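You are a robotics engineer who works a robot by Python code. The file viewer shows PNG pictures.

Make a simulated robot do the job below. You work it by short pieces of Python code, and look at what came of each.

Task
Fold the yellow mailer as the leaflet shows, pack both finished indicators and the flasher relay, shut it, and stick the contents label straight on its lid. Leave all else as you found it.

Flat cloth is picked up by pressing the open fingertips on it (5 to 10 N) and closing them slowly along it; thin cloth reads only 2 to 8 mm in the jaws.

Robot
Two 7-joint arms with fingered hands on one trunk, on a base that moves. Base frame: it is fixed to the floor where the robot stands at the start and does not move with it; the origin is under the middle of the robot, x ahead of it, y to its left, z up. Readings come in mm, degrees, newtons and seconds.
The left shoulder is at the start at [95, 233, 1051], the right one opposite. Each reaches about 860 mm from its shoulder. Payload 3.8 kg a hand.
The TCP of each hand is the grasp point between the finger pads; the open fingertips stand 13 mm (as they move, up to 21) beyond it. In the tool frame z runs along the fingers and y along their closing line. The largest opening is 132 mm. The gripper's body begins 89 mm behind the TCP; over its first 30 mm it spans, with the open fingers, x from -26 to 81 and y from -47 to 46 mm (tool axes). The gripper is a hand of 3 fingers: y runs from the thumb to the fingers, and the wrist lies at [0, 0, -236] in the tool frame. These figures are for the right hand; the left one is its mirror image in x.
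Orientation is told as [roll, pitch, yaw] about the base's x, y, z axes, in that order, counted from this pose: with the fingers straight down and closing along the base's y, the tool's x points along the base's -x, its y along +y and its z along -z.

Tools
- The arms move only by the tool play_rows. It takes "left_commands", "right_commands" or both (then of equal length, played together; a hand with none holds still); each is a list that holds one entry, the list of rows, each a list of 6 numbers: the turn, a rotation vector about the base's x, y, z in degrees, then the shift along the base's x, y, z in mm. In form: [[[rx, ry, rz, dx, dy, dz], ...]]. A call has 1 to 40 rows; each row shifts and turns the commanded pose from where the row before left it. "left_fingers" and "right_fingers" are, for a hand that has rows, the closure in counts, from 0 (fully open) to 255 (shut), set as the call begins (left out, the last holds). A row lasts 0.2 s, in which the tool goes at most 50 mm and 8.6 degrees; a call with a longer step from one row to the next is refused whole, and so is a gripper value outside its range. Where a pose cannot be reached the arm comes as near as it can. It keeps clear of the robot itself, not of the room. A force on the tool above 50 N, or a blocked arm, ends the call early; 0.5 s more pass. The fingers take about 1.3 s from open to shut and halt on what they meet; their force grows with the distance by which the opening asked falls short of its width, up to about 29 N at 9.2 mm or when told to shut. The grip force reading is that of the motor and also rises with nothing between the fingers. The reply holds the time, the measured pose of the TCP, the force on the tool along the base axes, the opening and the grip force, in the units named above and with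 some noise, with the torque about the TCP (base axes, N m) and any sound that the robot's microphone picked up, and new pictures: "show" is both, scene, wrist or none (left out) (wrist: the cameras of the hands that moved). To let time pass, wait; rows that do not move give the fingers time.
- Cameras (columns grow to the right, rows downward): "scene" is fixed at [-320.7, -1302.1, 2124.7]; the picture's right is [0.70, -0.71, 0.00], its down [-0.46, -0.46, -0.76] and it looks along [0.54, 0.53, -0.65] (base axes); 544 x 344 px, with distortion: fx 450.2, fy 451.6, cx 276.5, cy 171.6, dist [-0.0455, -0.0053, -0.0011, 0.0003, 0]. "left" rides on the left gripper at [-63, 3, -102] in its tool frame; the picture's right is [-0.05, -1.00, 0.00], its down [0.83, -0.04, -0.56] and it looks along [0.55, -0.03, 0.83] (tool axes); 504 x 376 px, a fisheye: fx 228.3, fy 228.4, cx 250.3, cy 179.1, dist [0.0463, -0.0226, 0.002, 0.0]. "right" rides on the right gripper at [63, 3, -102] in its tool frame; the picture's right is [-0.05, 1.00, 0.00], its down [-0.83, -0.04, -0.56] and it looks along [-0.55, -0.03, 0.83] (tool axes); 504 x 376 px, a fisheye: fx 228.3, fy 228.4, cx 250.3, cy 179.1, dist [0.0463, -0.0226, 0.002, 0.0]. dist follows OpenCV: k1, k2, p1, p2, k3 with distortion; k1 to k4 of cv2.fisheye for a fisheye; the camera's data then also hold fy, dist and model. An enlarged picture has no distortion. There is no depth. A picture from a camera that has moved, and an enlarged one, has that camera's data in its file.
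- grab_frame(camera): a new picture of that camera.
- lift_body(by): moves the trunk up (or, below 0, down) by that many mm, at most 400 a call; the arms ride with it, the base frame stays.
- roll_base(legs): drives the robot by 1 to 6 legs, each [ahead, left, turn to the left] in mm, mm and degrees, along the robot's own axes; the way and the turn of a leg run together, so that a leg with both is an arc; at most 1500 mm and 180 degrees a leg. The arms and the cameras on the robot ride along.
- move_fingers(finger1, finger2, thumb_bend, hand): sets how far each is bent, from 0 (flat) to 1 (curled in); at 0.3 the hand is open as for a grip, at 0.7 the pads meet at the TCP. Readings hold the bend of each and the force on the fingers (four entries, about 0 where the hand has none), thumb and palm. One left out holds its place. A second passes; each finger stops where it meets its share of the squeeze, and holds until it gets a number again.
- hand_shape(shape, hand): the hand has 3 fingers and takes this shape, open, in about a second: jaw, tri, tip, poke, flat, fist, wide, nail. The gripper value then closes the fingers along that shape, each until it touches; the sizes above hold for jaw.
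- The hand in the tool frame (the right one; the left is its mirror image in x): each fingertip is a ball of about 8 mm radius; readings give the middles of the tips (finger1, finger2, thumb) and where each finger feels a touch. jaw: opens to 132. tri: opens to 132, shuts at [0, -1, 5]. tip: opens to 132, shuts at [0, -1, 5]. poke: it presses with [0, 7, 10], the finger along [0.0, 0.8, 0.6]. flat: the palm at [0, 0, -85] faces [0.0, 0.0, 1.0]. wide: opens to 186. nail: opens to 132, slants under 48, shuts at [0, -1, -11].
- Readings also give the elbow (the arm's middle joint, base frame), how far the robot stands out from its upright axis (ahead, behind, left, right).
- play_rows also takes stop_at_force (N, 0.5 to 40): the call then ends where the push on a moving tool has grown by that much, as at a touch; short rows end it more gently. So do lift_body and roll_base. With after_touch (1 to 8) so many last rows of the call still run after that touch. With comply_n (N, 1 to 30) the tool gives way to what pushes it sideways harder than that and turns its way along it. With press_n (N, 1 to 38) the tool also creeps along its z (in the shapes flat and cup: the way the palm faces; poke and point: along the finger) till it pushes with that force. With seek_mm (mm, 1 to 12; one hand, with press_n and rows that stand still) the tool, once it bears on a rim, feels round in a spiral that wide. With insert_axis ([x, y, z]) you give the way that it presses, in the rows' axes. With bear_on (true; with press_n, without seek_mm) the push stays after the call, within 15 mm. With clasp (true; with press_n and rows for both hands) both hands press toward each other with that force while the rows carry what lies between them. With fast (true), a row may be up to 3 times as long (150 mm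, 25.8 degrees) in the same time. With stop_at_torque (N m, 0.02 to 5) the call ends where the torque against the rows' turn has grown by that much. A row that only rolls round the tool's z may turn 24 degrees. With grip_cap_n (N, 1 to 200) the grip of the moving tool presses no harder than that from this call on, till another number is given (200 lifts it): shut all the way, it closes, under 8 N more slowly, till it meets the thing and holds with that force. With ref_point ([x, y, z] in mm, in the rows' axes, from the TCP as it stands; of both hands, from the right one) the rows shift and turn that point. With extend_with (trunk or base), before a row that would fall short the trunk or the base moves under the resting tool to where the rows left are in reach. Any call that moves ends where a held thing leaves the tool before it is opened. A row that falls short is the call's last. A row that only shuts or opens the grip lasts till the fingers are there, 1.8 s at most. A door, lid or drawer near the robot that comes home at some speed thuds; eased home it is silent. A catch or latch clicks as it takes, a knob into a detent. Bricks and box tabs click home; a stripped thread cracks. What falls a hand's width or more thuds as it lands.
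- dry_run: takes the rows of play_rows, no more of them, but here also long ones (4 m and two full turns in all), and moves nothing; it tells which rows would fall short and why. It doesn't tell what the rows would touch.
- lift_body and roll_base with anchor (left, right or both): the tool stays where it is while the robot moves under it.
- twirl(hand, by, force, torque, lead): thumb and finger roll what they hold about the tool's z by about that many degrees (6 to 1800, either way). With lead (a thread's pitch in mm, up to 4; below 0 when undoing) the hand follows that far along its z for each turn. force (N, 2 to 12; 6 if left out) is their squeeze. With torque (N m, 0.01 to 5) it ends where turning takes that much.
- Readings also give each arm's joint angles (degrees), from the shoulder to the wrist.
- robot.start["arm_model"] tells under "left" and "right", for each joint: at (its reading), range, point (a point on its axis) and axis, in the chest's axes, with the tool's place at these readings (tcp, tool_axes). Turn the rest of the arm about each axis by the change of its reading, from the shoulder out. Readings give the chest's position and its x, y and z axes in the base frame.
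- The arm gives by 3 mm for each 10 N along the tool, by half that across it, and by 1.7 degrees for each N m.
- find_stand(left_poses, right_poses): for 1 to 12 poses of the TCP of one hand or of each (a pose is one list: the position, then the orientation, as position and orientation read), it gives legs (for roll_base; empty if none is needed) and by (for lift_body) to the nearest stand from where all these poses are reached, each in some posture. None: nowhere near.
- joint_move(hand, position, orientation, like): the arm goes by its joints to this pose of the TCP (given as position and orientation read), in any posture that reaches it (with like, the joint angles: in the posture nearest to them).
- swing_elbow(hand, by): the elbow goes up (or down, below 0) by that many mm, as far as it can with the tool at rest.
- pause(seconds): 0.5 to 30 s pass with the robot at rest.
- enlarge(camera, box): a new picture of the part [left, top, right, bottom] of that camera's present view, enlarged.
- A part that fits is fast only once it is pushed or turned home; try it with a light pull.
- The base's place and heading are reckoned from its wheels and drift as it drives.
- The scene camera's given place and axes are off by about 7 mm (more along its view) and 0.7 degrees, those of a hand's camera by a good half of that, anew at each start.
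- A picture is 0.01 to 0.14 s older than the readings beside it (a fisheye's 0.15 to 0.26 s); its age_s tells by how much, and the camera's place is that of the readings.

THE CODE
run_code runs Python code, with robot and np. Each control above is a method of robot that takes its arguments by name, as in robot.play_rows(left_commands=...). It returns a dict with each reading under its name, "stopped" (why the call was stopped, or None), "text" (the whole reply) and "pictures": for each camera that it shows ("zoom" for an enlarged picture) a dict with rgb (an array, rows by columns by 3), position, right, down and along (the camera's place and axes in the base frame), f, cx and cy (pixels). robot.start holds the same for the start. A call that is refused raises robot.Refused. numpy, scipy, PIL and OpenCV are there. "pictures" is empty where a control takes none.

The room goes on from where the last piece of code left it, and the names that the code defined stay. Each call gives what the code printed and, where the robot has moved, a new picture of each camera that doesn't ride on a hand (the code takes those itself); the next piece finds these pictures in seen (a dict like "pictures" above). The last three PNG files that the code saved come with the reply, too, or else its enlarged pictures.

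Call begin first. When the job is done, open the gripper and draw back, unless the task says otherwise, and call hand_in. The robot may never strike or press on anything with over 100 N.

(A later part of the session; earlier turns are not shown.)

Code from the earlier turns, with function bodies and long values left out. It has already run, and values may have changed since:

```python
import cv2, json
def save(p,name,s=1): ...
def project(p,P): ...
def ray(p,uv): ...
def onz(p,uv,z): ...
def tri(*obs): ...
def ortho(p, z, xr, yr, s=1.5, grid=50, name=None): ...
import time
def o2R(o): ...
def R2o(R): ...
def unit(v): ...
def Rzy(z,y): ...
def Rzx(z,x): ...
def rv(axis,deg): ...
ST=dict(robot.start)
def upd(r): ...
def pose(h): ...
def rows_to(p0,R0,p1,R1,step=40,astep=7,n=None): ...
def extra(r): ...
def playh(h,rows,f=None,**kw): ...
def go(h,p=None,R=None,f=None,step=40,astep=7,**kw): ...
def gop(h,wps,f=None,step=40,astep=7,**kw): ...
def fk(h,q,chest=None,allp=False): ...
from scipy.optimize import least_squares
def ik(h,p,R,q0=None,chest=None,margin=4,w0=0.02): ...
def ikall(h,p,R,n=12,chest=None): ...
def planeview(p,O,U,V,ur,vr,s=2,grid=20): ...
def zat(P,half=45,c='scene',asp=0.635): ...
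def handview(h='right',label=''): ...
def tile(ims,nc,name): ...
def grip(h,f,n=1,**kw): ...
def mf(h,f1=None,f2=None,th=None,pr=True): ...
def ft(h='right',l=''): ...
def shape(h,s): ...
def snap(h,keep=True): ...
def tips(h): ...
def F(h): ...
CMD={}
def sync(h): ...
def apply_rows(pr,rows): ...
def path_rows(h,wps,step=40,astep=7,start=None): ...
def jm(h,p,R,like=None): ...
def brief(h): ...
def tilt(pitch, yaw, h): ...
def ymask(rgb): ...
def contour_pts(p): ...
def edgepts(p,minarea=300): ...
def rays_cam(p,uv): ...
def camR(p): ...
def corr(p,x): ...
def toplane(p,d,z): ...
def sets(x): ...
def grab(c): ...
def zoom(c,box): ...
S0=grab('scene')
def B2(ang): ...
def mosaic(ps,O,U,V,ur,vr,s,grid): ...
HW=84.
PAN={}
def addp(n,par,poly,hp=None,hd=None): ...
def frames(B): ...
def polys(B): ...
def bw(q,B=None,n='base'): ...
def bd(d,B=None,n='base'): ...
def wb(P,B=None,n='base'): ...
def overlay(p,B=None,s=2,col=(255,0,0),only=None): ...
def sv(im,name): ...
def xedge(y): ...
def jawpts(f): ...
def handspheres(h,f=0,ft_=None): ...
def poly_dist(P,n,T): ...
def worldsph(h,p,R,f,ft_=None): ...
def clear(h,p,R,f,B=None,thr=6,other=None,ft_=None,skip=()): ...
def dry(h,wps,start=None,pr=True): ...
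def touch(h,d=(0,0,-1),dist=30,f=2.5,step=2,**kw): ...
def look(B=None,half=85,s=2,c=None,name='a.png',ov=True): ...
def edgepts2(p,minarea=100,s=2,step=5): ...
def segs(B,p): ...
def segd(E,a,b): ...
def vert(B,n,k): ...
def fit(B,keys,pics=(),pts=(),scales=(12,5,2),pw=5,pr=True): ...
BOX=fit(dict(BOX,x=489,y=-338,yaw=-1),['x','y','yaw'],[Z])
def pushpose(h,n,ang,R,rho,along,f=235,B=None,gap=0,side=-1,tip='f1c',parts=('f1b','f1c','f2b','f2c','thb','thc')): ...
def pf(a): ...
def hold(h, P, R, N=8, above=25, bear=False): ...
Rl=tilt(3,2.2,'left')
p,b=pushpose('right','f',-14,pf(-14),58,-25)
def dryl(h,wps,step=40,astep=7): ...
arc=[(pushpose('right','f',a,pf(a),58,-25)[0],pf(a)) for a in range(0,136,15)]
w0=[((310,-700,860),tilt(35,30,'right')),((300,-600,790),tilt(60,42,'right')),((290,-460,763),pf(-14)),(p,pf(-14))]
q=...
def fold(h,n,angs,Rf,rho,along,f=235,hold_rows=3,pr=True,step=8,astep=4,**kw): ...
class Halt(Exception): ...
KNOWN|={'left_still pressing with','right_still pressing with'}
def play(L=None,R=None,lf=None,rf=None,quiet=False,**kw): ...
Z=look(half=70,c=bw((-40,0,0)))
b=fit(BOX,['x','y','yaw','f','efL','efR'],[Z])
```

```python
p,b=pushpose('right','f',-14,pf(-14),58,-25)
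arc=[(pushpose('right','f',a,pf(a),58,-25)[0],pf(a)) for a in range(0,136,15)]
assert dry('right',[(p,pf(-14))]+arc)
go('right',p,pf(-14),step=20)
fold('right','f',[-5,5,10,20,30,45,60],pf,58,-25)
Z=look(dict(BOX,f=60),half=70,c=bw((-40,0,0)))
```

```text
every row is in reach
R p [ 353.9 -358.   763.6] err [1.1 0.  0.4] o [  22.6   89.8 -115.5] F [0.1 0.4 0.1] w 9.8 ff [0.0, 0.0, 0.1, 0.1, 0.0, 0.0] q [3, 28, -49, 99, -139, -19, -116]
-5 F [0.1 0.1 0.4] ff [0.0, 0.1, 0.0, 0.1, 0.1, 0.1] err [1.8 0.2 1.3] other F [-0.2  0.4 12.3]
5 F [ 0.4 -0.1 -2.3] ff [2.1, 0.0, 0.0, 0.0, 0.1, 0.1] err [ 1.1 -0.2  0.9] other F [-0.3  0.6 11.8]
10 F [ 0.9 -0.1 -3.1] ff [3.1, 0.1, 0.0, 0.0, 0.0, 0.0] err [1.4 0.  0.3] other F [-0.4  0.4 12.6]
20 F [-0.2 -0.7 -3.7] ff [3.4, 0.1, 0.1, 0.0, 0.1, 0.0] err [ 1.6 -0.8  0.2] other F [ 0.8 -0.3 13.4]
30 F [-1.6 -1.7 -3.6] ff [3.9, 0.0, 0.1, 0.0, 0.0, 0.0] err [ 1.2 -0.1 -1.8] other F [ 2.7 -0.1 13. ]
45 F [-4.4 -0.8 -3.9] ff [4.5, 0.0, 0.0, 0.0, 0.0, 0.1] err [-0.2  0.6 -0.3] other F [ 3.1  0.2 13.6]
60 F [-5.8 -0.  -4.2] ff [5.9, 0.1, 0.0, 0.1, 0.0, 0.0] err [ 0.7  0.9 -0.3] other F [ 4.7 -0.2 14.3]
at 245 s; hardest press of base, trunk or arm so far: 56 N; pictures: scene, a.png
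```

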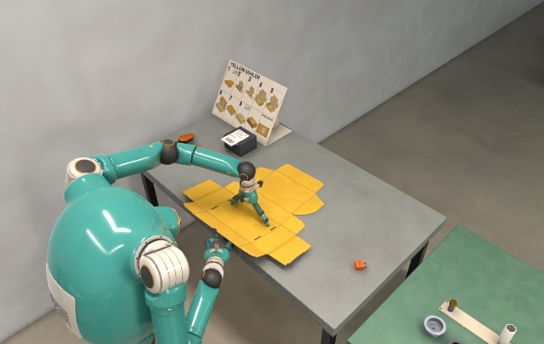

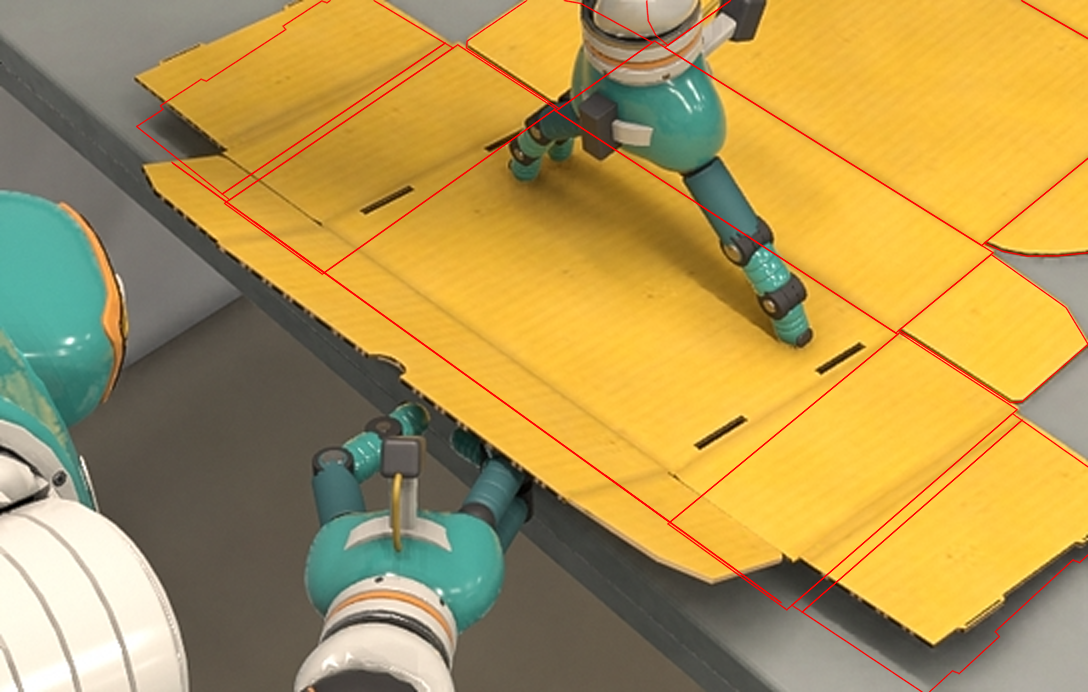

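```python
b=fit(dict(BOX,pitch=9,z=815,f=30,b=9),['x','y','z','yaw','pitch','f','b'],[Z]); sv(overlay(Z,b),'b.png'); print(pose('left')[0],tips('right'))
fold('right','f',[[45,30,15,0,-12]],pf,60,-25)
go('right',(300,-420,765),pf(-14),step=20)
Z=look(half=70,c=bw((-40,0,0)))
BOX=fit(dict(BOX,f=15),['x','y','yaw','f'],[Z]); sv(overlay(Z),'a.png'); brief('left')
```

```text
{'x': 499.0, 'y': -336.5, 'z': 823.4, 'yaw': 2.0, 'pitch': 11.0, 'f': 18.1, 'b': 9.9} median res 0.34, inliers 0.88
[ 539.8 -333.4  812. ] [[ 379.5 -363.9  844.9]
 [ 374.8 -365.3  821. ]
 [ 358.6 -345.2  833.5]]
-12 F [ 0.2 -0.   0.3] ff [0.1, 0.0, 0.1, 0.0, 0.0, 0.1] err [1.9 0.3 0.2] other F [-1.  -0.4 11.7]
R p [ 302.3 -420.6  765.8] err [ 2.3 -0.6  0.8] o [-58.1  89.8 164.1] F [ 0.3 -0.6  0.5] w 10.0 ff [0.0, 0.1, 0.1, 0.0, 0.0, 0.0] q [-2, 41, -53, 105, -137, -28, -115]
{'x': 498.8, 'y': -333.1, 'yaw': 2.1, 'f': 3.7} median res 0.43, inliers 0.90
L p [ 537.4 -333.8  802.6] err [-0.8 -0.1  1.6] o [ 0.4 -2.8  1.6] F [-1.7 -0.9 10.7] w 167.8 ff [2.6, 2.9, 0.1, 0.0, 5.2, 0.1] q [84, 22, -79, 62, -101, 76, -30]
at 249 s; hardest press of base, trunk or arm so far: 56 N; pictures: scene, b.png, a.png
```

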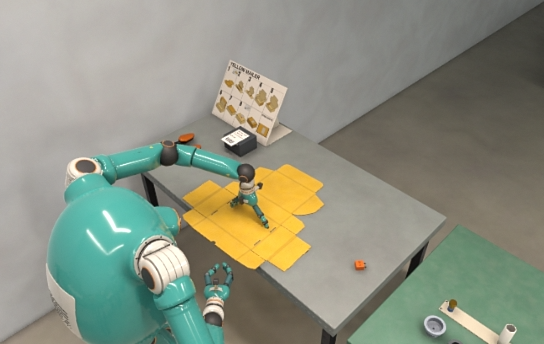

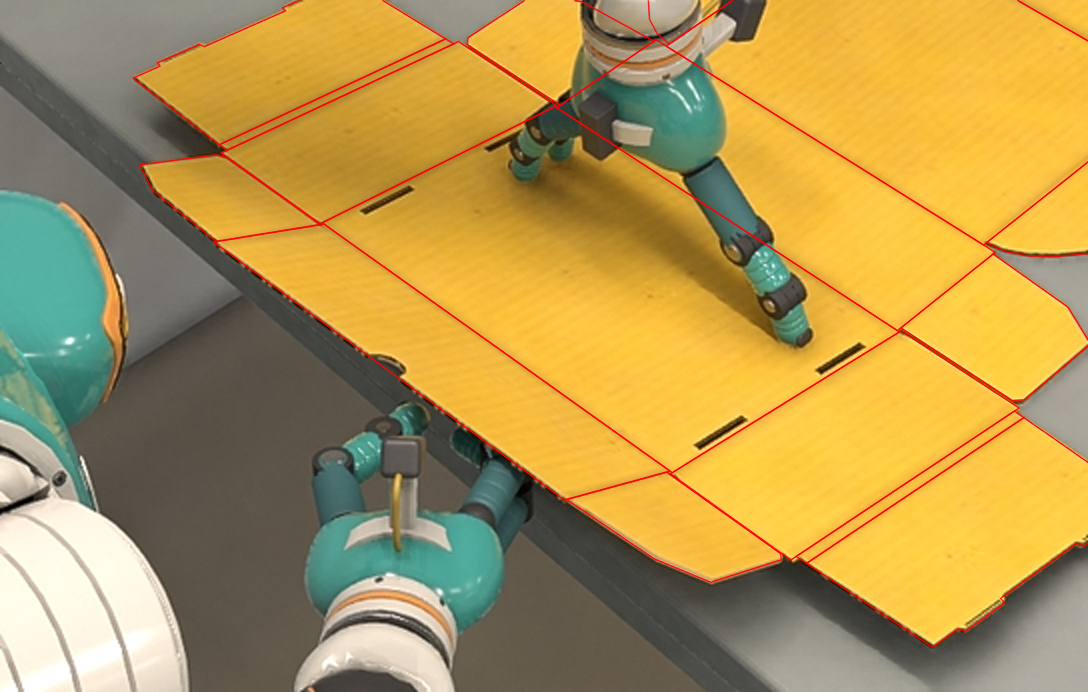

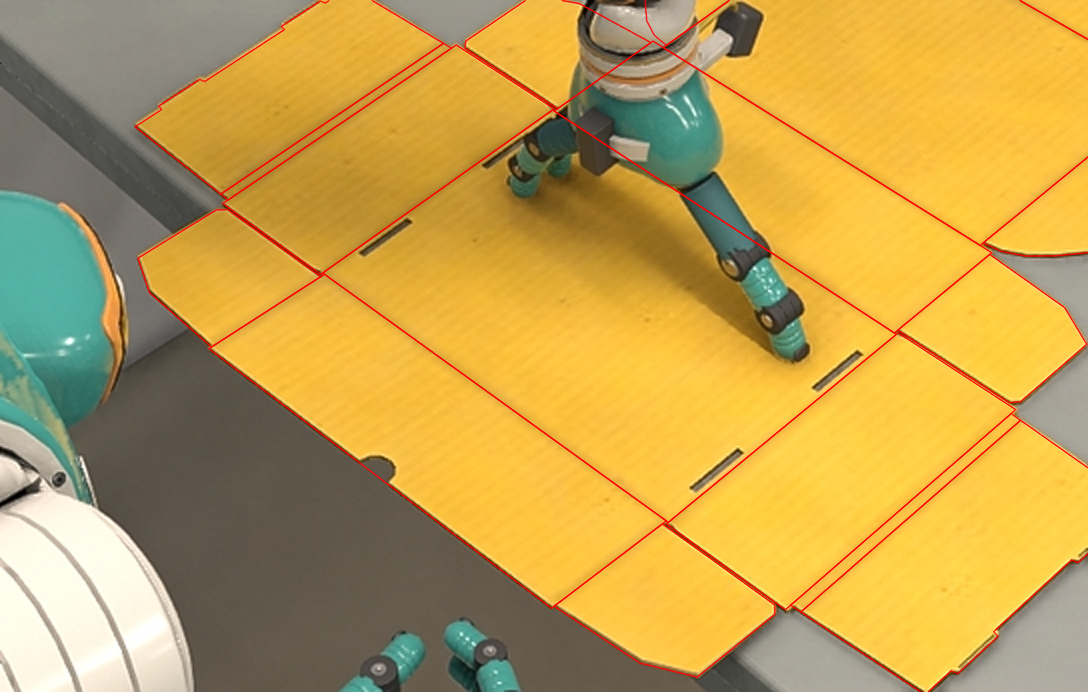

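```python
go('left',pose('left')[0]+(0,0,20),quiet=True)
Rl=tilt(0,2.2,'left')
hold('left',bw((-5,0,1)),Rl,N=15,bear=True)
def pf(a): return tilt(np.interp(a,[0,30,90,150],[90,90,75,50]),42,'right')
for a in (60,90,105,120):
    p,b=pushpose('right','f',a,pf(a),62,-25)
    print(a,p,clear('right',p,pf(a),235,b,other=('left',*pose('left'),-70)),'|',clear('left',*pose('left'),-70,b,skip=('base',),thr=15))
go('right',pushpose('right','f',-12,pf(-12),60,-25)[0],pf(-14),step=20)
fold('right','f',[[0,10],20,30,45,60,75,90,105],pf,62,-25)
Z=look(dict(BOX,f=105),half=70,c=bw((-40,0,0)))
```

```text
>> stopped in row 1 (left hand): the held thing left the tool; the commanded pose is now the measured one
L p [ 539.7 -332.   819.2] err [0. 0. 0.] o [ 0.4 -2.9  1.6] F [ 0.3  0.8 -0.2] w 167.3 ff [0.0, 0.0, 0.1, 0.0, 0.1, 0.0] q [86, 23, -78, 64, -101, 78, -29]
Traceback (most recent call last):
  File "code42", line 2, in <module>
    go('left',pose('left')[0]+(0,0,20),quiet=True)
    ~~^^^^^^^^^^^^^^^^^^^^^^^^^^^^^^^^^^^^^^^^^^^^
  File "code6", line 58, in go
    def go(h,p=None,R=None,f=None,step=40,astep=7,**kw): return playh(h,path_rows(h,[(p,R)],step,astep),f,**kw)
                                                                ~~~~~^^^^^^^^^^^^^^^^^^^^^^^^^^^^^^^^^^^^^^^^^^
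  File "code6", line 57, in playh
    return play(L=rows,lf=f,**kw) if h=='left' else play(R=rows,rf=f,**kw)
           ~~~~^^^^^^^^^^^^^^^^^^
  File "code39", line 30, in play
    raise Halt(r['stopped'] or 'short')
Halt: stopped in row 1 (left hand): the held thing left the tool; the commanded pose is now the measured one
at 250 s; hardest press of base, trunk or arm so far: 56 N; pictures: scene
```

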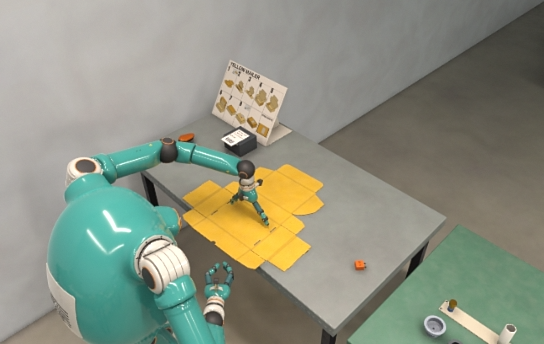

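```python
def unhold(h,up=25,f=0):
    tgt=pose(h)[0]+(0,0,up)
    try: playh(h,[[0,0,0,0,0,2]]*2+[[0,0,0,0,0,(up-4)/2]]*2,f=f,quiet=True)
    except Halt as e:
        if 'left the tool' not in str(e): raise
        go(h,tgt,quiet=True)
grip('left',0,quiet=True); grip('left',25,quiet=True)
Rl=tilt(0,2.2,'left')
hold('left',bw((-5,0,1)),Rl,N=15,bear=True)
def pf(a): return tilt(np.interp(a,[0,30,90,150],[90,90,75,50]),42,'right')
for a in (60,90,105,120):
    p,b=pushpose('right','f',a,pf(a),62,-25)
    print(a,p,clear('right',p,pf(a),235,b,other=('left',*pose('left'),-70)),'|',clear('left',*pose('left'),-70,b,skip=('base',),thr=15))
go('right',pushpose('right','f',-12,pf(-12),60,-25)[0],pf(-14),step=20)
fold('right','f',[[0,10],20,30,45,60,75,90,105],pf,62,-25)
Z=look(dict(BOX,f=105),half=70,c=bw((-40,0,0)))
```

```text
L p [ 493.1 -333.4  801.5] err [0. 0. 0.] o [ 0.1 -0.1  2. ] F [-1.4  1.2 12.4] w 170.5 ff [5.1, 4.4, 0.0, 0.1, 4.6, 0.0] q [83, 26, -79, 74, -101, 78, -22]
60 [ 362.6 -358.2  837.8] f/f1b:0 f/f1c:0.5 | table/f1c:0.1 table/f2c:0 table/thc:0.7
90 [ 391.  -358.1  853.1] f/f1b:0 f/f1c:0.5 f/f2b:4.8 f/f2c:5.3 | table/f1c:0.1 table/f2c:0 table/thc:0.7
105 [ 407.4 -358.2  854.8] f/f1b:-0 f/f1c:0.5 f/f2b:0.7 f/f2c:1.2 | table/f1c:0.1 table/f2c:0 table/thc:0.7
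120 [ 421.2 -358.4  853.2] f/f1b:3.3 f/f1c:3.8 f/f2b:-0 f/f2c:0.5 hand/f1b-tha:37.3 | table/f1c:0.1 table/f2c:0 table/thc:0.7
R p [ 352.4 -356.6  765. ] err [ 3.1  1.1 -0.1] o [-62.4  89.8 159.8] F [-0.9  0.3  0.5] w 10.0 ff [0.0, 0.1, 0.1, 0.1, 0.0, 0.0] q [4, 30, -50, 100, -135, -19, -119]
10 F [ 0.6  0.3 -2.5] ff [2.4, 0.0, 0.1, 0.0, 0.0, 0.0] err [1.6 0.1 0.4] other F [-1.2  0.9 13.9]
20 F [ 0.6  0.5 -5.4] ff [5.3, 0.0, 0.0, 0.1, 0.0, 0.1] err [3.7 0.8 1.5] other F [-1.   0.4 14.6]
30 F [-0.7 -0.8 -6.8] ff [6.1, 0.0, 0.0, 0.0, 0.0, 0.0] err [ 1.7 -0.4 -0.5] other F [-1.   0.4 15.8]
45 F [-1.9  0.5 -4.2] ff [3.9, 0.0, 0.1, 0.0, 0.1, 0.0] err [ 1.2 -0.5 -0.4] other F [-0.4  0.8 15.1]
60 F [-3.2  0.1 -4.2] ff [4.6, 0.0, 0.0, 0.0, 0.1, 0.0] err [ 1.6 -0.5  0.7] other F [ 0.3 -0.3 15.2]
75 F [-3.6  0.9 -2.4] ff [4.0, 0.0, 0.0, 0.0, 0.1, 0.1] err [ 1.9 -0.3  2.3] other F [ 0.3 -0.3 14.8]
90 F [-3.2  0.2 -1.2] ff [3.8, 0.0, 0.0, 0.1, 0.1, 0.0] err [ 2.1 -1.3  1.3] other F [ 0.7  0.1 14.6]
105 F [-3.6  0.2 -0.2] ff [3.4, 0.1, 0.0, 0.0, 0.1, 0.1] err [ 1.8 -0.2  3.2] other F [ 0.5  0.1 15. ]
at 270 s; hardest press of base, trunk or arm so far: 56 N; pictures: scene, a.png
```

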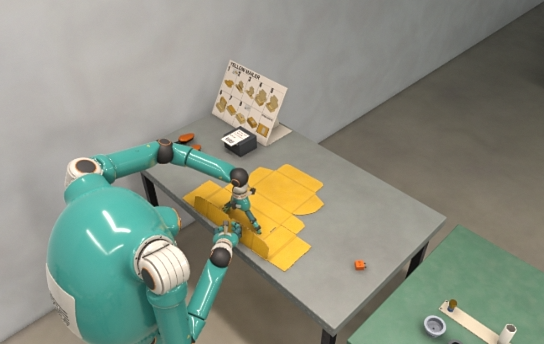

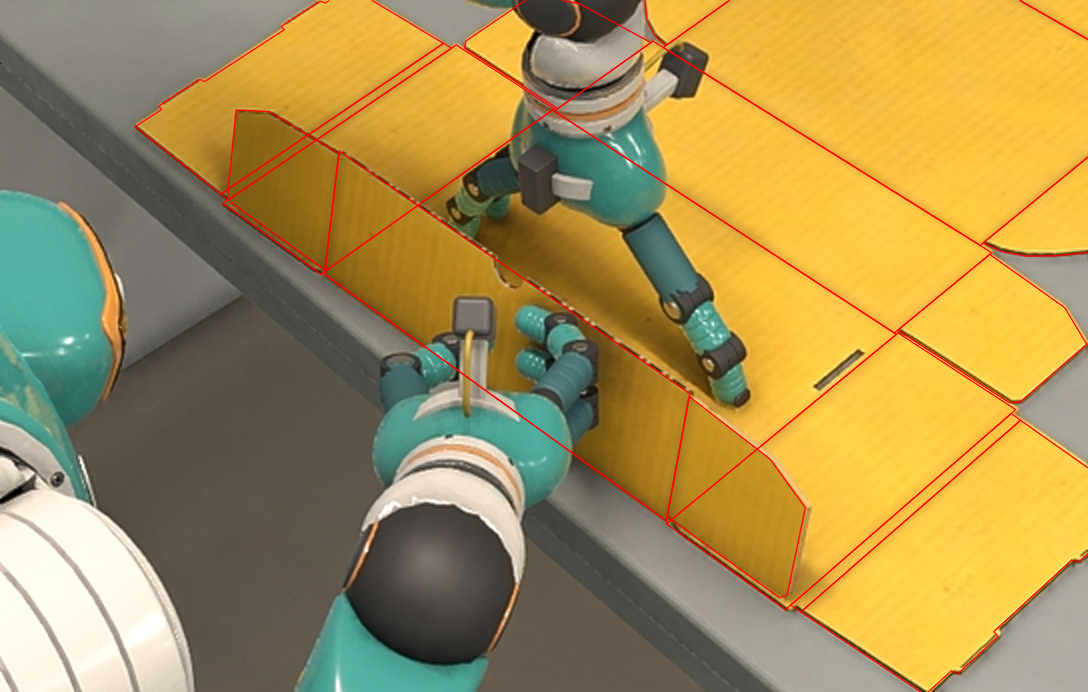

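```python
fold('right','f',[100,95,90,85,80,75,70,60,50],pf,62,-25)
Z=look(half=70,c=bw((-40,0,0)))
BOX=fit(dict(BOX,f=75),['x','y','yaw','f'],[Z]); sv(overlay(Z),'a.png')
upd(robot.pause(seconds=10))
Z=look(half=70,c=bw((-40,0,0)))
BOX=fit(BOX,['f'],[Z]); sv(overlay(Z),'a.png')
```

```text
100 F [-2.2  0.4  1.5] ff [2.9, 0.0, 0.0, 0.0, 0.0, 0.1] err [ 2.  -1.4  1.6] other F [ 0.5  0.2 14.8]
95 F [-2.1  0.1  1. ] ff [1.8, 0.0, 0.0, 0.0, 0.0, 0.0] err [ 2.3 -2.2  1.7] other F [ 0.4  0.4 14.8]
90 F [-1.4 -0.6  0.6] ff [1.4, 0.0, 0.0, 0.0, 0.0, 0.1] err [ 2.  -1.   0.9] other F [ 0.6  0.6 14.3]
85 F [-1.4 -0.4  0.4] ff [1.7, 0.0, 0.0, 0.2, 0.1, 0.0] err [ 0.9 -0.1  1.7] other F [ 0.4  0.3 15. ]
80 F [-0.8  0.4  0. ] ff [0.8, 0.1, 0.1, 0.0, 0.0, 0.0] err [ 1.6 -0.3  1.1] other F [ 0.6  0.2 14.8]
75 F [-0.8 -0.2 -0.3] ff [1.0, 0.1, 0.0, 0.0, 0.0, 0.0] err [ 3.4 -0.4  1.5] other F [ 0.5  0.3 15. ]
70 F [-0.4 -0.3 -0.3] ff [0.2, 0.0, 0.1, 0.0, 0.0, 0.0] err [ 3.  -0.3  1.7] other F [ 0.2  0.4 15.1]
60 F [0.2 0.2 0.2] ff [0.1, 0.0, 0.0, 0.1, 0.1, 0.1] err [ 3.3 -1.5  3.8] other F [ 0.1  0.1 14.8]
50 F [ 0.  -0.1 -0.1] ff [0.0, 0.1, 0.0, 0.0, 0.0, 0.0] err [ 1.7 -0.3  0.8] other F [ 0.2  0.3 15.2]
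{'x': 499.5, 'y': -333.6, 'yaw': 2.2, 'f': 63.0} median res 0.49, inliers 0.83
{'f': 62.8} median res 0.51, inliers 0.84
at 290 s; hardest press of base, trunk or arm so far: 56 N; pictures: scene, a.png
```

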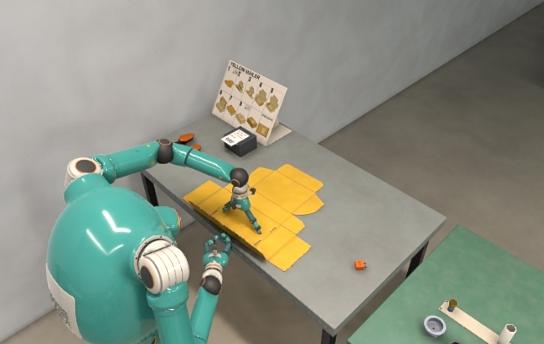

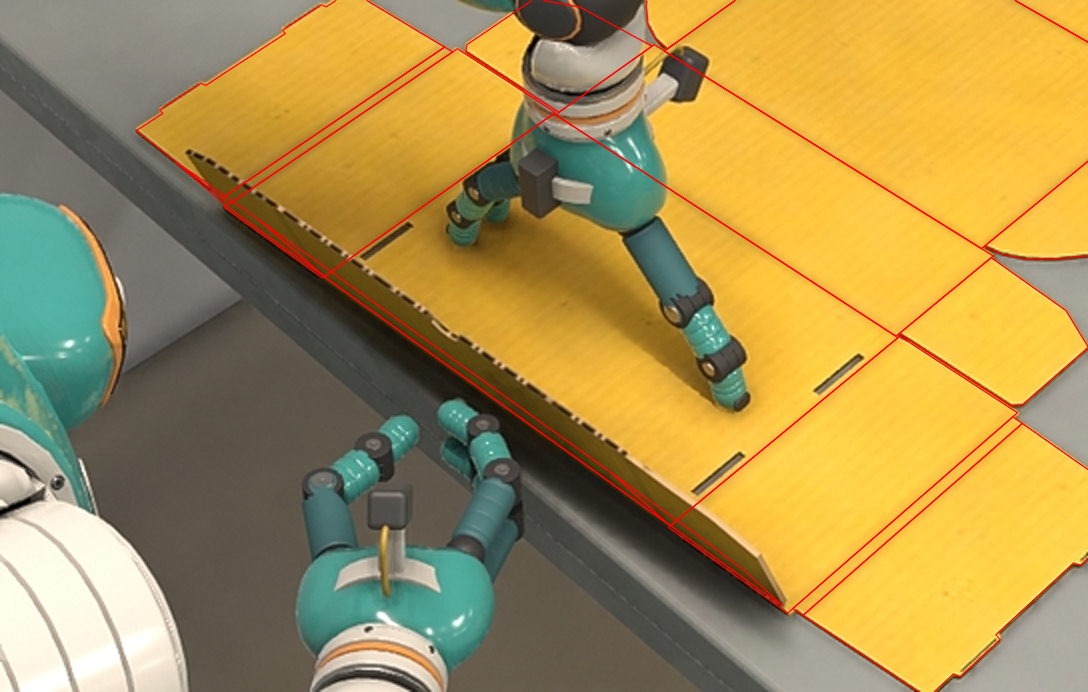

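```python
from scipy.ndimage import map_coordinates, distance_transform_edt
SAMP={}
for n,P in PAN.items():
    out=[]
    for a,b in zip(P['poly'],np.roll(P['poly'],-1,0)):
        m=(a+b)/2
        onh=any(Q['hp'] is not None and (k==n or Q['par']==n) and abs((a-Q['hp'])@Q['hd'])<2 and abs((b-Q['hp'])@Q['hd'])<2 for k,Q in PAN.items())
        if onh: continue
        k=max(1,int(np.linalg.norm(b-a)/7)); out+=[a+(b-a)*(i+.5)/k for i in range(k)]
    if out: SAMP[n]=np.array(out)
def visible(X,own,B,C):
    T=frames(B); vis=np.ones(len(X),bool)
    for n in PAN:
        R,t=T[n]; a=(X-t)@R; c=(C-t)@R
        s=a[:,2]/(a[:,2]-c[2]+1e-9); m=(s>0)&(s<1)&(own!=n)&(np.abs(a[:,2])>1.5)
        if m.any():
            Hh=X[m]+(C-X[m])*s[m,None]; vis[np.where(m)[0][poly_dist(Hh,n,T)<0.01]]=False
    return vis
def edgemap(p):
    g=cv2.GaussianBlur(cv2.cvtColor(p['rgb'],cv2.COLOR_RGB2GRAY),(0,0),0.8)
    e=cv2.Canny(g,30,60,L2gradient=True)>0
    hsv=cv2.cvtColor(p['rgb'],cv2.COLOR_RGB2HSV); core=(hsv[...,0]>=16)&(hsv[...,0]<=28)&(hsv[...,1]>130)&(hsv[...,2]>60)
    a=p['rgb'].astype(int); bad=cv2.dilate(cv2.morphologyEx((a[...,1]>a[...,0]+10).astype(np.uint8),cv2.MORPH_OPEN,np.ones((3,3),np.uint8)),np.ones((7,7),np.uint8))>0
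    near=cv2.dilate(core.astype(np.uint8),np.ones((7,7),np.uint8))>0
    return distance_transform_edt(~(e&near&~bad)),bad
def fit(B,keys,pics=(),pts=(),scales=(8,3,1.5),pw=6,pr=True):
    B=dict(B); E=[edgepts2(p) for p in pics]; D=[edgemap(p) for p in pics]; x0=np.array([B[k] for k in keys],float)
    mm=[np.linalg.norm(bw((0,0,0),B)-p['position'])/p['f'] for p in pics]
    own=np.concatenate([[n]*len(s) for n,s in SAMP.items()])
    def sp(b):
        T=frames(b); return np.concatenate([s@T[n][0].T+T[n][1] for n,s in SAMP.items()])
    def res(x):
        b=dict(B); b.update(zip(keys,x)); o=[segd(e,*segs(b,p))*m for e,p,m in zip(E,pics,mm)]; X=sp(b)
        for p,d,v,m in zip(pics,D,VIS,mm):
            uv=project(p,X[v]); o.append(map_coordinates(d[0],[uv[:,1],uv[:,0]],order=1,mode='nearest')*m*1.0)
        for p,n,k,uv in pts:
            X=vert(b,n,k); d=(project(p,X)-uv)*np.linalg.norm(X-p['position'])/p['f']; o+= [d]*pw
        return np.concatenate(o+[(x-x0)*0.003])
    x=x0.copy()
    for sc in scales:
        b=dict(B); b.update(zip(keys,x)); X=sp(b); VIS=[]
        for p,d in zip(pics,D):
            uv=project(p,X); hh,ww=d[0].shape; ins=(uv[:,0]>2)&(uv[:,0]<ww-3)&(uv[:,1]>2)&(uv[:,1]<hh-3)
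            ins[ins]&=~d[1][uv[ins,1].astype(int),uv[ins,0].astype(int)]
            VIS.append(ins&visible(X,own,b,p['position']))
        def jac(x):
            r0=res(x); return np.stack([(res(x+np.eye(len(x))[i]*0.3)-res(x-np.eye(len(x))[i]*0.3))/0.6 for i in range(len(x))],1)
        x=least_squares(res,x,jac=jac,loss='cauchy' if pics else 'linear',f_scale=sc,max_nfev=12).x
    B.update(zip(keys,map(float,x))); r=np.abs(res(x)[:-len(keys)])
    if pr: print({k:round(B[k],1) for k in keys},'median res %.2f, inliers %.2f'%(np.median(r),(r<2.5).mean()))
    return B
def overlay(p,B=None,s=2,col=(255,0,0),only=None):
    B=B or BOX; im=cv2.resize(p['rgb'],None,fx=s,fy=s,interpolation=cv2.INTER_CUBIC); X=[];own=[]
    for n,Q in polys(B).items():
        if only and n not in only: continue
        for a,b in zip(Q,np.roll(Q,-1,0)):
            k=max(2,int(np.linalg.norm(b-a)/3)); X.append(a+(b-a)*np.linspace(0,1,k)[:,None]); own+=[n]*k
    X=np.concatenate(X); v=visible(X,np.array(own),B,p['position'])&((X-p['position'])@p['along']>5)
    for u in (project(p,X[v])+0.5)*s-0.5:
        if np.abs(u).max()<4000: cv2.circle(im,(int(u[0]*8),int(u[1]*8)),7,col,-1,cv2.LINE_AA,3)
    return im
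t0=time.time(); BOX=fit(dict(BOX,f=70),['x','y','yaw','f'],[Z]); print(time.time()-t0)
for a in (120,128,135):
    p,b=pushpose('right','f',a,pf(a),64,-25)
    print(a,p,clear('right',p,pf(a),235,b,other=('left',*pose('left'),-70)),'|',clear('left',*pose('left'),-70,b,skip=('base',),thr=15))
fold('right','f',[[70,90,105],115,122,127],pf,64,-25)
Z=look(half=70,c=bw((-40,0,0))); b=fit(dict(BOX,f=127),['f'],[Z]); sv(overlay(Z,b),'b.png')
fold('right','f',[[115,100],95,90,85,[75,60]],pf,64,-25)
Z=look(half=70,c=bw((-40,0,0))); BOX=fit(dict(BOX,f=90),['x','y','yaw','f'],[Z]); sv(overlay(Z),'a.png')
```

```text
{'x': 499.3, 'y': -333.6, 'yaw': 2.2, 'f': 70.9} median res 0.53, inliers 0.90
1.7119684219360352
120 [ 422.8 -358.9  854.9] f/f1b:3.3 f/f1c:3.8 f/f2b:-0 f/f2c:0.5 hand/f1b-tha:35.6 | table/f1c:-0.2 table/f2c:-0.2 table/thc:0.2
128 [ 430.  -358.9  852.6] f/f1b:5.4 f/f1c:5.2 f/f2b:0.1 f/f2c:-0 hand/f1b-tha:27.9 | f/f2a:7.1 f/f2b:11 table/f1c:-0.2 table/f2c:-0.2 table/thc:0.2
135 [ 435.6 -359.   850.4] f/f2b:1.1 f/f2c:-0 hand/f1b-tha:22.2 | f/f2a:0.1 f/f2b:1.9 f/tha:11.9 f/thb:13.4 table/f1c:-0.2 table/f2c:-0.2 table/thc:0.2
105 F [-3.2  0.5  0.2] ff [2.6, 0.4, 0.1, 0.0, 0.0, 0.0] err [1.8 1.7 2.1] other F [ 0.3  0.  14.5]
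115 F [-4.5  0.5  0.9] ff [1.6, 2.7, 0.1, 0.0, 0.1, 0.0] err [2.1 1.1 0.7] other F [ 0.8  0.1 14.4]
122 F [-5.7  0.6  1.5] ff [0.0, 5.4, 0.0, 0.0, 0.0, 0.0] err [2.3 0.6 2.8] other F [ 1.1 -0.2 14.5]
127 F [-5.5  1.7  2.1] ff [0.1, 5.9, 0.0, 0.0, 0.1, 0.0] err [3.1 1.8 3.1] other F [ 1.1 -0.  14.7]
{'f': 130.7} median res 0.58, inliers 0.84
100 F [-1.2 -0.2  0.6] ff [0.6, 0.1, 0.1, 0.0, 0.1, 0.1] err [4.2 0.1 1.7] other F [ 0.2  0.  15. ]
95 F [-0.5 -0.2  0.4] ff [0.9, 0.0, 0.0, 0.0, 0.1, 0.0] err [2.7 0.1 1.8] other F [ 0.3 -0.4 15.6]
90 F [-0.3  0.2  0.1] ff [0.0, 0.1, 0.0, 0.1, 0.1, 0.0] err [ 3.3 -0.5  2.5] other F [ 0.3 -0.3 15.1]
85 F [ 0.  -0.1  0.2] ff [0.0, 0.1, 0.0, 0.0, 0.0, 0.1] err [ 3.3 -0.6  2. ] other F [ 0.4 -0.1 15.3]
60 F [ 0.1 -0.1  0. ] ff [0.0, 0.0, 0.1, 0.0, 0.1, 0.1] err [2.1 0.7 1.8] other F [-0.   0.3 15.4]
{'x': 499.2, 'y': -333.8, 'yaw': 2.3, 'f': 91.6} median res 0.51, inliers 0.91
at 304 s; hardest press of base, trunk or arm so far: 56 N; pictures: scene, b.png, a.png
```

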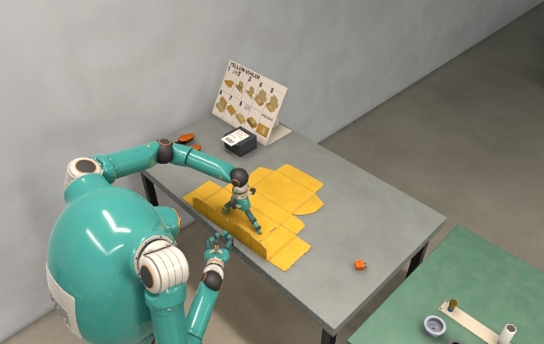

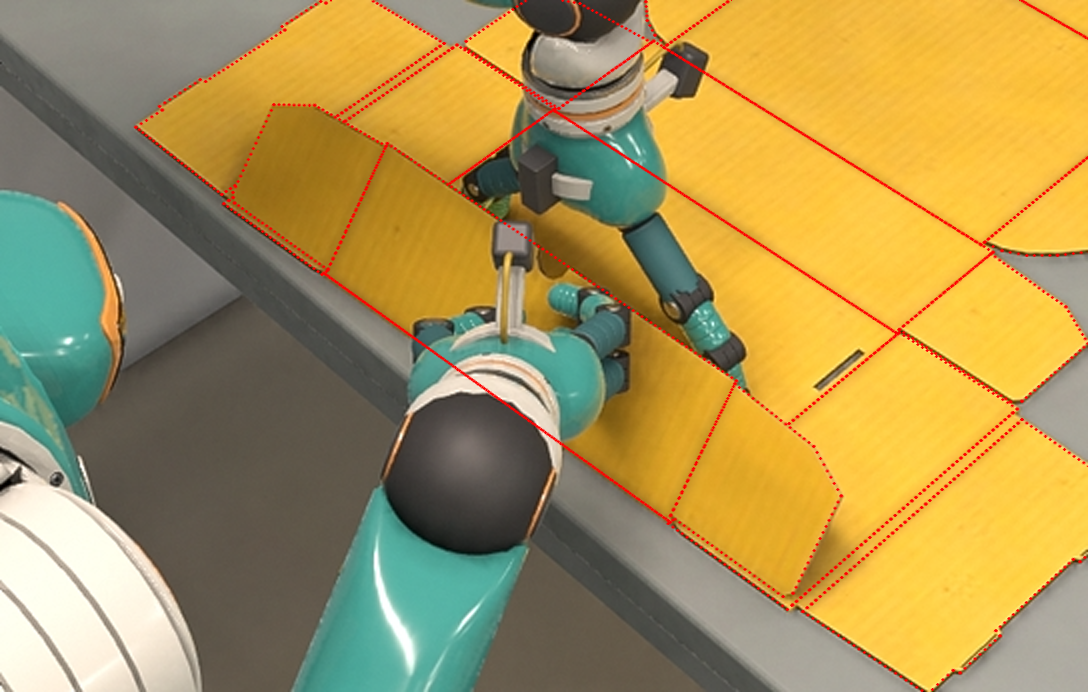

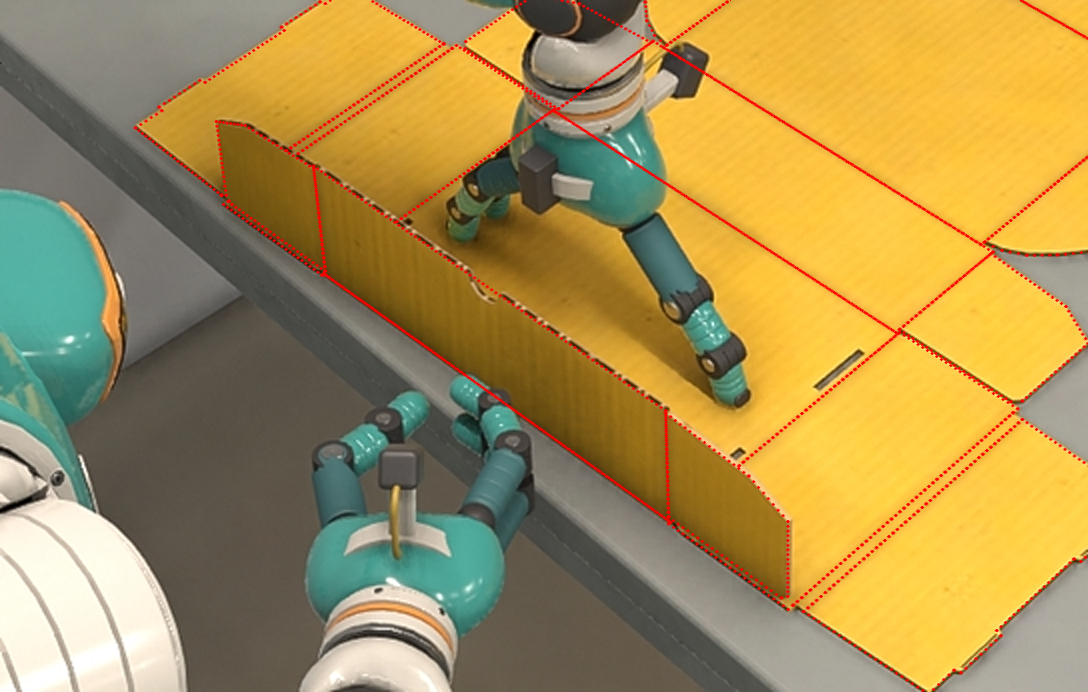

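```python
d=ray(S0,(183,220)); print('head front',S0['position']+d*(-348-S0['position'][1])/d[1])
go('right',(290,-450,800),pf(30),step=25)
n=10; r=playh('left',[[0,0,-3.6/n,-62/n,-8/n,0]]*n+[[0]*6]*2,press_n=12)
Z=look(); BOX=fit(dict(BOX,x=440,y=-340,yaw=-1),['x','y','yaw','f'],[Z],scales=(15,6,3,1.5)); sv(overlay(Z),'a.png')
```

```text
head front [ 225.9 -348.  1022.6]
R p [ 292.5 -451.2  802.7] err [ 2.5 -1.2  2.7] o [-66.5  89.7 155.9] F [0.2 0.3 0.3] w 10.2 ff [0.0, 0.0, 0.0, 0.0, 0.0, 0.0] q [-3, 50, -53, 114, -129, -28, -120]
L p [ 433.6 -340.8  802.9] err [0. 0. 0.] o [ 0.1 -0.1 -1.5] F [ 4.2  0.4 11.8] w 168.0 ff [3.7, 2.8, 0.0, 0.0, 4.8, 0.0] q [82, 29, -80, 89, -104, 79, -13]
{'x': 449.6, 'y': -340.1, 'yaw': -0.7, 'f': 91.2} median res 0.53, inliers 0.91
at 309 s; hardest press of base, trunk or arm so far: 56 N; pictures: scene, a.png
```

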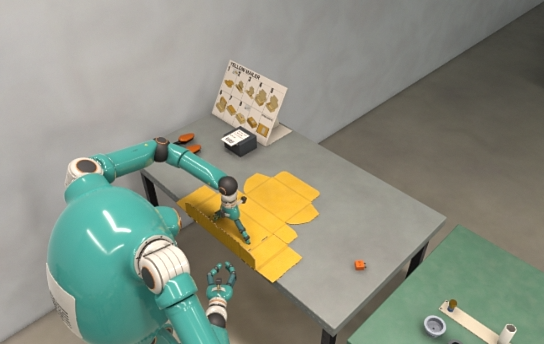

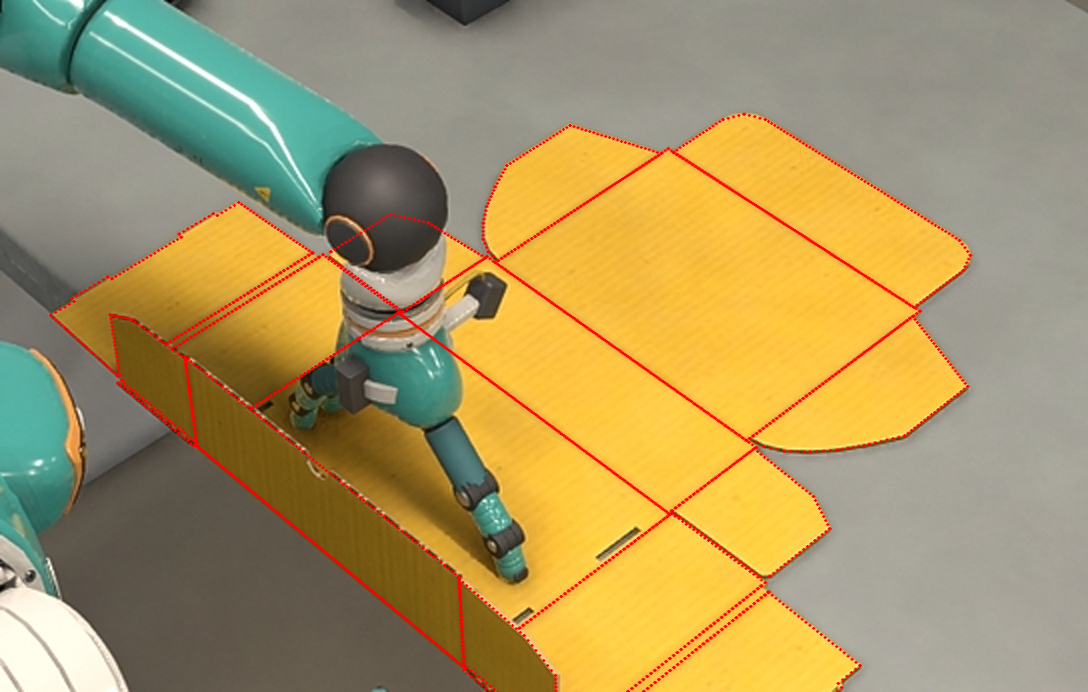

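```python
n=4; r=playh('left',[[0,0,-0.8/n,-16/n,0,0]]*n+[[0]*6]*2,press_n=12)
unhold('left',30); grip('left',25,quiet=True)
Z=look(); BOX=fit(dict(BOX,x=437),['x','y','yaw','f'],[Z])
Rl=tilt(0,BOX['yaw'],'left')
hold('left',bw((HW+32,0,1)),Rl,N=20,bear=True)
def tilted(a,B=None,bang=None):
    # base raised by a about the back crease, back wall flat on the table
    b=dict(B or BOX); c=bw((HW,0,0),b); b['pitch']=a; b['b']=a if bang is None else bang
    d=c-bw((HW,0,0),b); b['x']+=d[0]; b['y']+=d[1]; b['z']+=d[2]; return b
def under(h,b,R,u,v,f=235,n='base',parts=('f1b','f1c','f2b','f2c','thb','thc'),tip='f1c',side=-1,gap=0):
    Rn,tn=frames(b)[n]; S,nm=handspheres(h,f); W=S[:,:3]@R.T; t=W[nm==tip][-1]; N=Rn[:,2]*side
    c=Rn@np.array([u,v,0.])+tn; p=c-t
    T=frames(b); Pw=W+p; hgt=(Pw-c)@N; m=np.isin(nm,parts)&(poly_dist(Pw-np.outer(hgt,N),n,T)<2)
    return p+N*(gap-(hgt-S[:,3]-1)[m].min())
def armclear(h,b,elbow=None,wrist=None):
    p,R=pose(h); w=p-236*R[:,2] if wrist is None else wrist; e=np.array(ST[h+'_elbow']) if elbow is None else elbow
    P=w+(e-w)*np.linspace(0,1,20)[:,None]; T=frames(b)
    return min((round(float(poly_dist(P,n,T).min()-50)),n) for n in PAN)
def pb(a): return tilt(np.interp(a,[0,20,60],[92,92,85]),40,'right')
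for a in (-5,0,10,20,30,40,50,58):
    b=tilted(a); p=under('right',b,pb(a),-HW+17,-10)
    print(a,p,clear('right',p,pb(a),235,b,other=('left',*pose('left'),-70)),'|',clear('left',*pose('left'),-70,b,skip=('b',),thr=15),armclear('left',b))
```

```text
L p [ 418.4 -341.9  801. ] err [0. 0. 0.] o [ 0.1 -0.4 -1.9] F [ 4.8  0.6 12.5] w 168.1 ff [2.8, 3.9, 0.0, 0.0, 5.4, 0.1] q [81, 30, -81, 93, -105, 79, -10]
{'x': 437.8, 'y': -341.1, 'yaw': -1.0, 'f': 90.8} median res 0.51, inliers 0.92
L p [ 549.9 -343.4  801.3] err [0. 0. 0.] o [ 0.2  0.  -1.4] F [-2.7  1.9 17.1] w 170.4 ff [6.2, 5.3, 0.0, 0.0, 9.4, 0.0] q [86, 17, -78, 50, -98, 77, -40]
-5 [ 362.2 -343.8  767.4] base/f1a:-1.2 base/f1b:-0 base/f1c:0.1 f/f1a:-1.2 f/f1b:0.8 | base/f2c:9.1 table/f1c:0 table/f2c:0 table/thc:0.4 (178, 'f')
0 [ 360.9 -343.8  780.5] base/f1a:0.2 base/f1b:0 base/f1c:0.1 f/f1a:0.3 f/f1b:1.9 | base/f2c:9.1 table/f1c:0 table/f2c:0 table/thc:0.4 (162, 'f')
10 [ 361.5 -343.8  806.3] base/f1a:2.9 base/f1b:-0 base/f1c:0.5 f/f1a:3.6 f/f1b:4.6 | base/f2c:9.1 table/f1c:0 table/f2c:0 table/thc:0.4 (130, 'f')
20 [ 366.5 -343.9  831.7] base/f1a:5.5 base/f1b:0 base/f1c:0.5 | base/f2c:9.1 table/f1c:0 table/f2c:0 table/thc:0.4 (100, 'f')
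30 [ 375.4 -344.3  855.8] base/f1b:0 base/f1c:0.5 | base/f2c:9.1 table/f1c:0 table/f2c:0 table/thc:0.4 (73, 'f')
40 [ 388.2 -344.8  878. ] base/f1b:-0 base/f1c:0.5 | base/f2c:9.1 table/f1c:0 table/f2c:0 table/thc:0.4 (49, 'f')
50 [ 404.7 -345.3  897.8] base/f1b:-0 base/f1c:0.5 | base/f2c:9.1 table/f1c:0 table/f2c:0 table/thc:0.4 (29, 'f')
58 [ 420.2 -345.7  911.5] base/f1b:0 base/f1c:0.5 | base/f2c:9.1 f/wrist:11.7 table/f1c:0 table/f2c:0 table/thc:0.4 (16, 'f')
at 317 s; hardest press of base, trunk or arm so far: 56 N; pictures: scene, a.png
```

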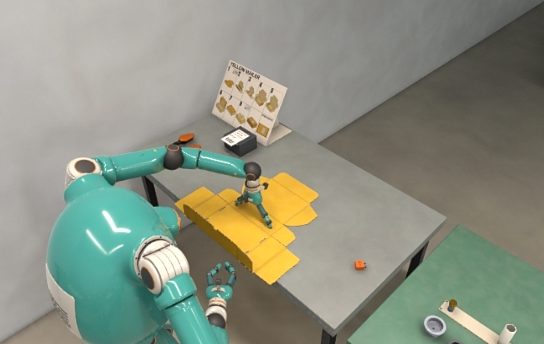

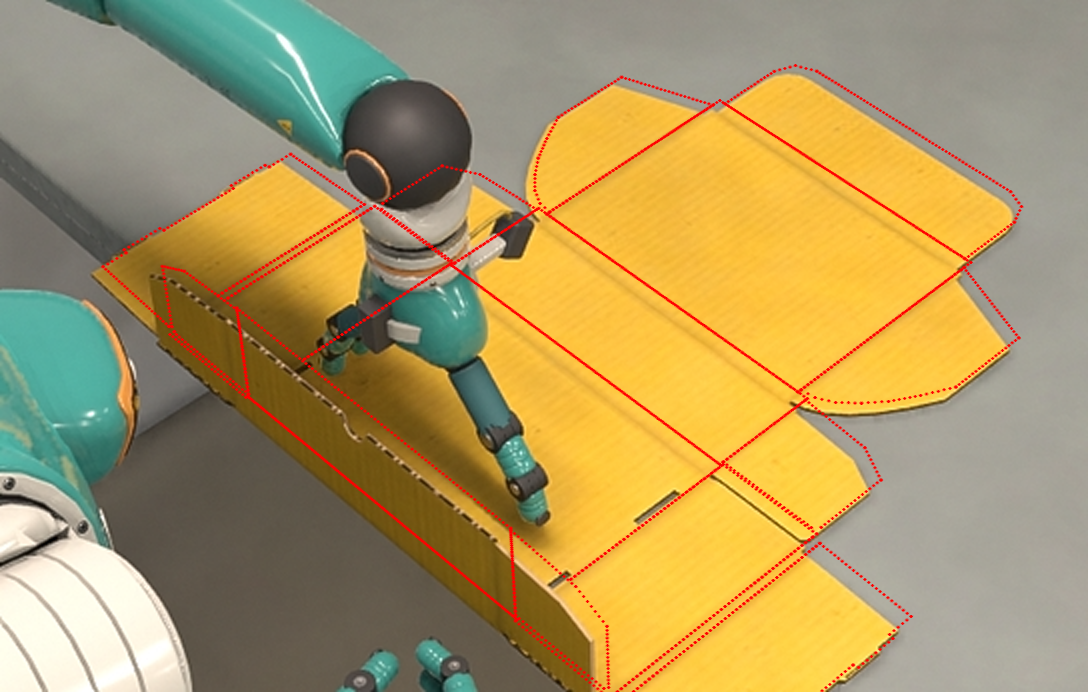

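```python
W=lambda a:(under('right',tilted(a),pb(a),-HW+19,-10),pb(a))
wps=[((300,-420,765),pb(-5)),W(-6)]
assert dry('right',wps+[W(a) for a in (10,20,30,40,55)])
gop('right',wps,step=20)
for a in (3,8,14,20,26,33,40,48,55):
    playh('right',path_rows('right',[W(a)],8,4)+[[0]*6]*3,quiet=True)
    print(a,'F',F('right'),ST['right_finger forces'],'left',pose('left')[0],F('left'))
    if np.linalg.norm(F('right'))>12 or pose('left')[0][2]>808: break
Z=look(); b=fit(tilted(a),['x','y','z','yaw','pitch','b','f'],[Z]); sv(overlay(Z,b),'a.png')
```

```text
every row is in reach
R p [ 365.2 -343.6  766. ] err [0.6 0.3 1.3] o [-171.2   88.3   49.3] F [ 0.1  0.2 -0.1] w 10.2 ff [0.0, 0.0, 0.0, 0.0, 0.0, 0.0] q [8, 28, -53, 96, -129, -23, -124]
3 F [ 0.3 -0.  -0.6] [0.8, 0.0, 0.1, 0.0, 0.0, 0.1] left [ 550.8 -343.6  801.4] [-3.3  1.2 18.8]
8 F [ 0.4  0.  -1.9] [1.7, 0.0, 0.0, 0.0, 0.0, 0.0] left [ 550.9 -343.6  801.5] [-2.9  1.5 18.7]
14 F [ 0.3 -0.1 -2.2] [1.8, 0.0, 0.0, 0.0, 0.0, 0.1] left [ 551.1 -343.6  801.5] [-2.6  1.4 18.9]
20 F [-0.4 -0.4 -2.3] [2.5, 0.0, 0.1, 0.1, 0.0, 0.0] left [ 551.2 -343.6  801.6] [-2.2  1.2 18.4]
26 F [-0.4 -0.1 -2.7] [2.7, 0.1, 0.0, 0.0, 0.1, 0.1] left [ 550.6 -342.7  801.6] [-2.1  1.4 19.4]
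33 F [-0.8 -0.1 -2.6] [2.1, 0.0, 0.1, 0.1, 0.0, 0.1] left [ 550.7 -342.7  801.7] [-1.9  0.6 19.2]
40 F [-0.9  0.1 -2.1] [2.2, 0.1, 0.1, 0.1, 0.1, 0.1] left [ 550.8 -342.7  801.7] [-1.3  0.6 19. ]
48 F [-1.2 -0.2 -2.1] [2.0, 0.0, 0.0, 0.1, 0.1, 0.1] left [ 551.  -342.8  801.7] [-1.4  0.8 18.4]
55 F [-1.6 -0.6 -1.5] [1.8, 0.1, 0.0, 0.0, 0.0, 0.1] left [ 551.  -342.8  801.7] [-0.8  0.9 18.6]
{'x': 473.7, 'y': -343.8, 'z': 873.7, 'yaw': -0.9, 'pitch': 55.3, 'b': 55.2, 'f': 91.7} median res 0.51, inliers 0.84
at 330 s; hardest press of base, trunk or arm so far: 56 N; pictures: scene, a.png
```

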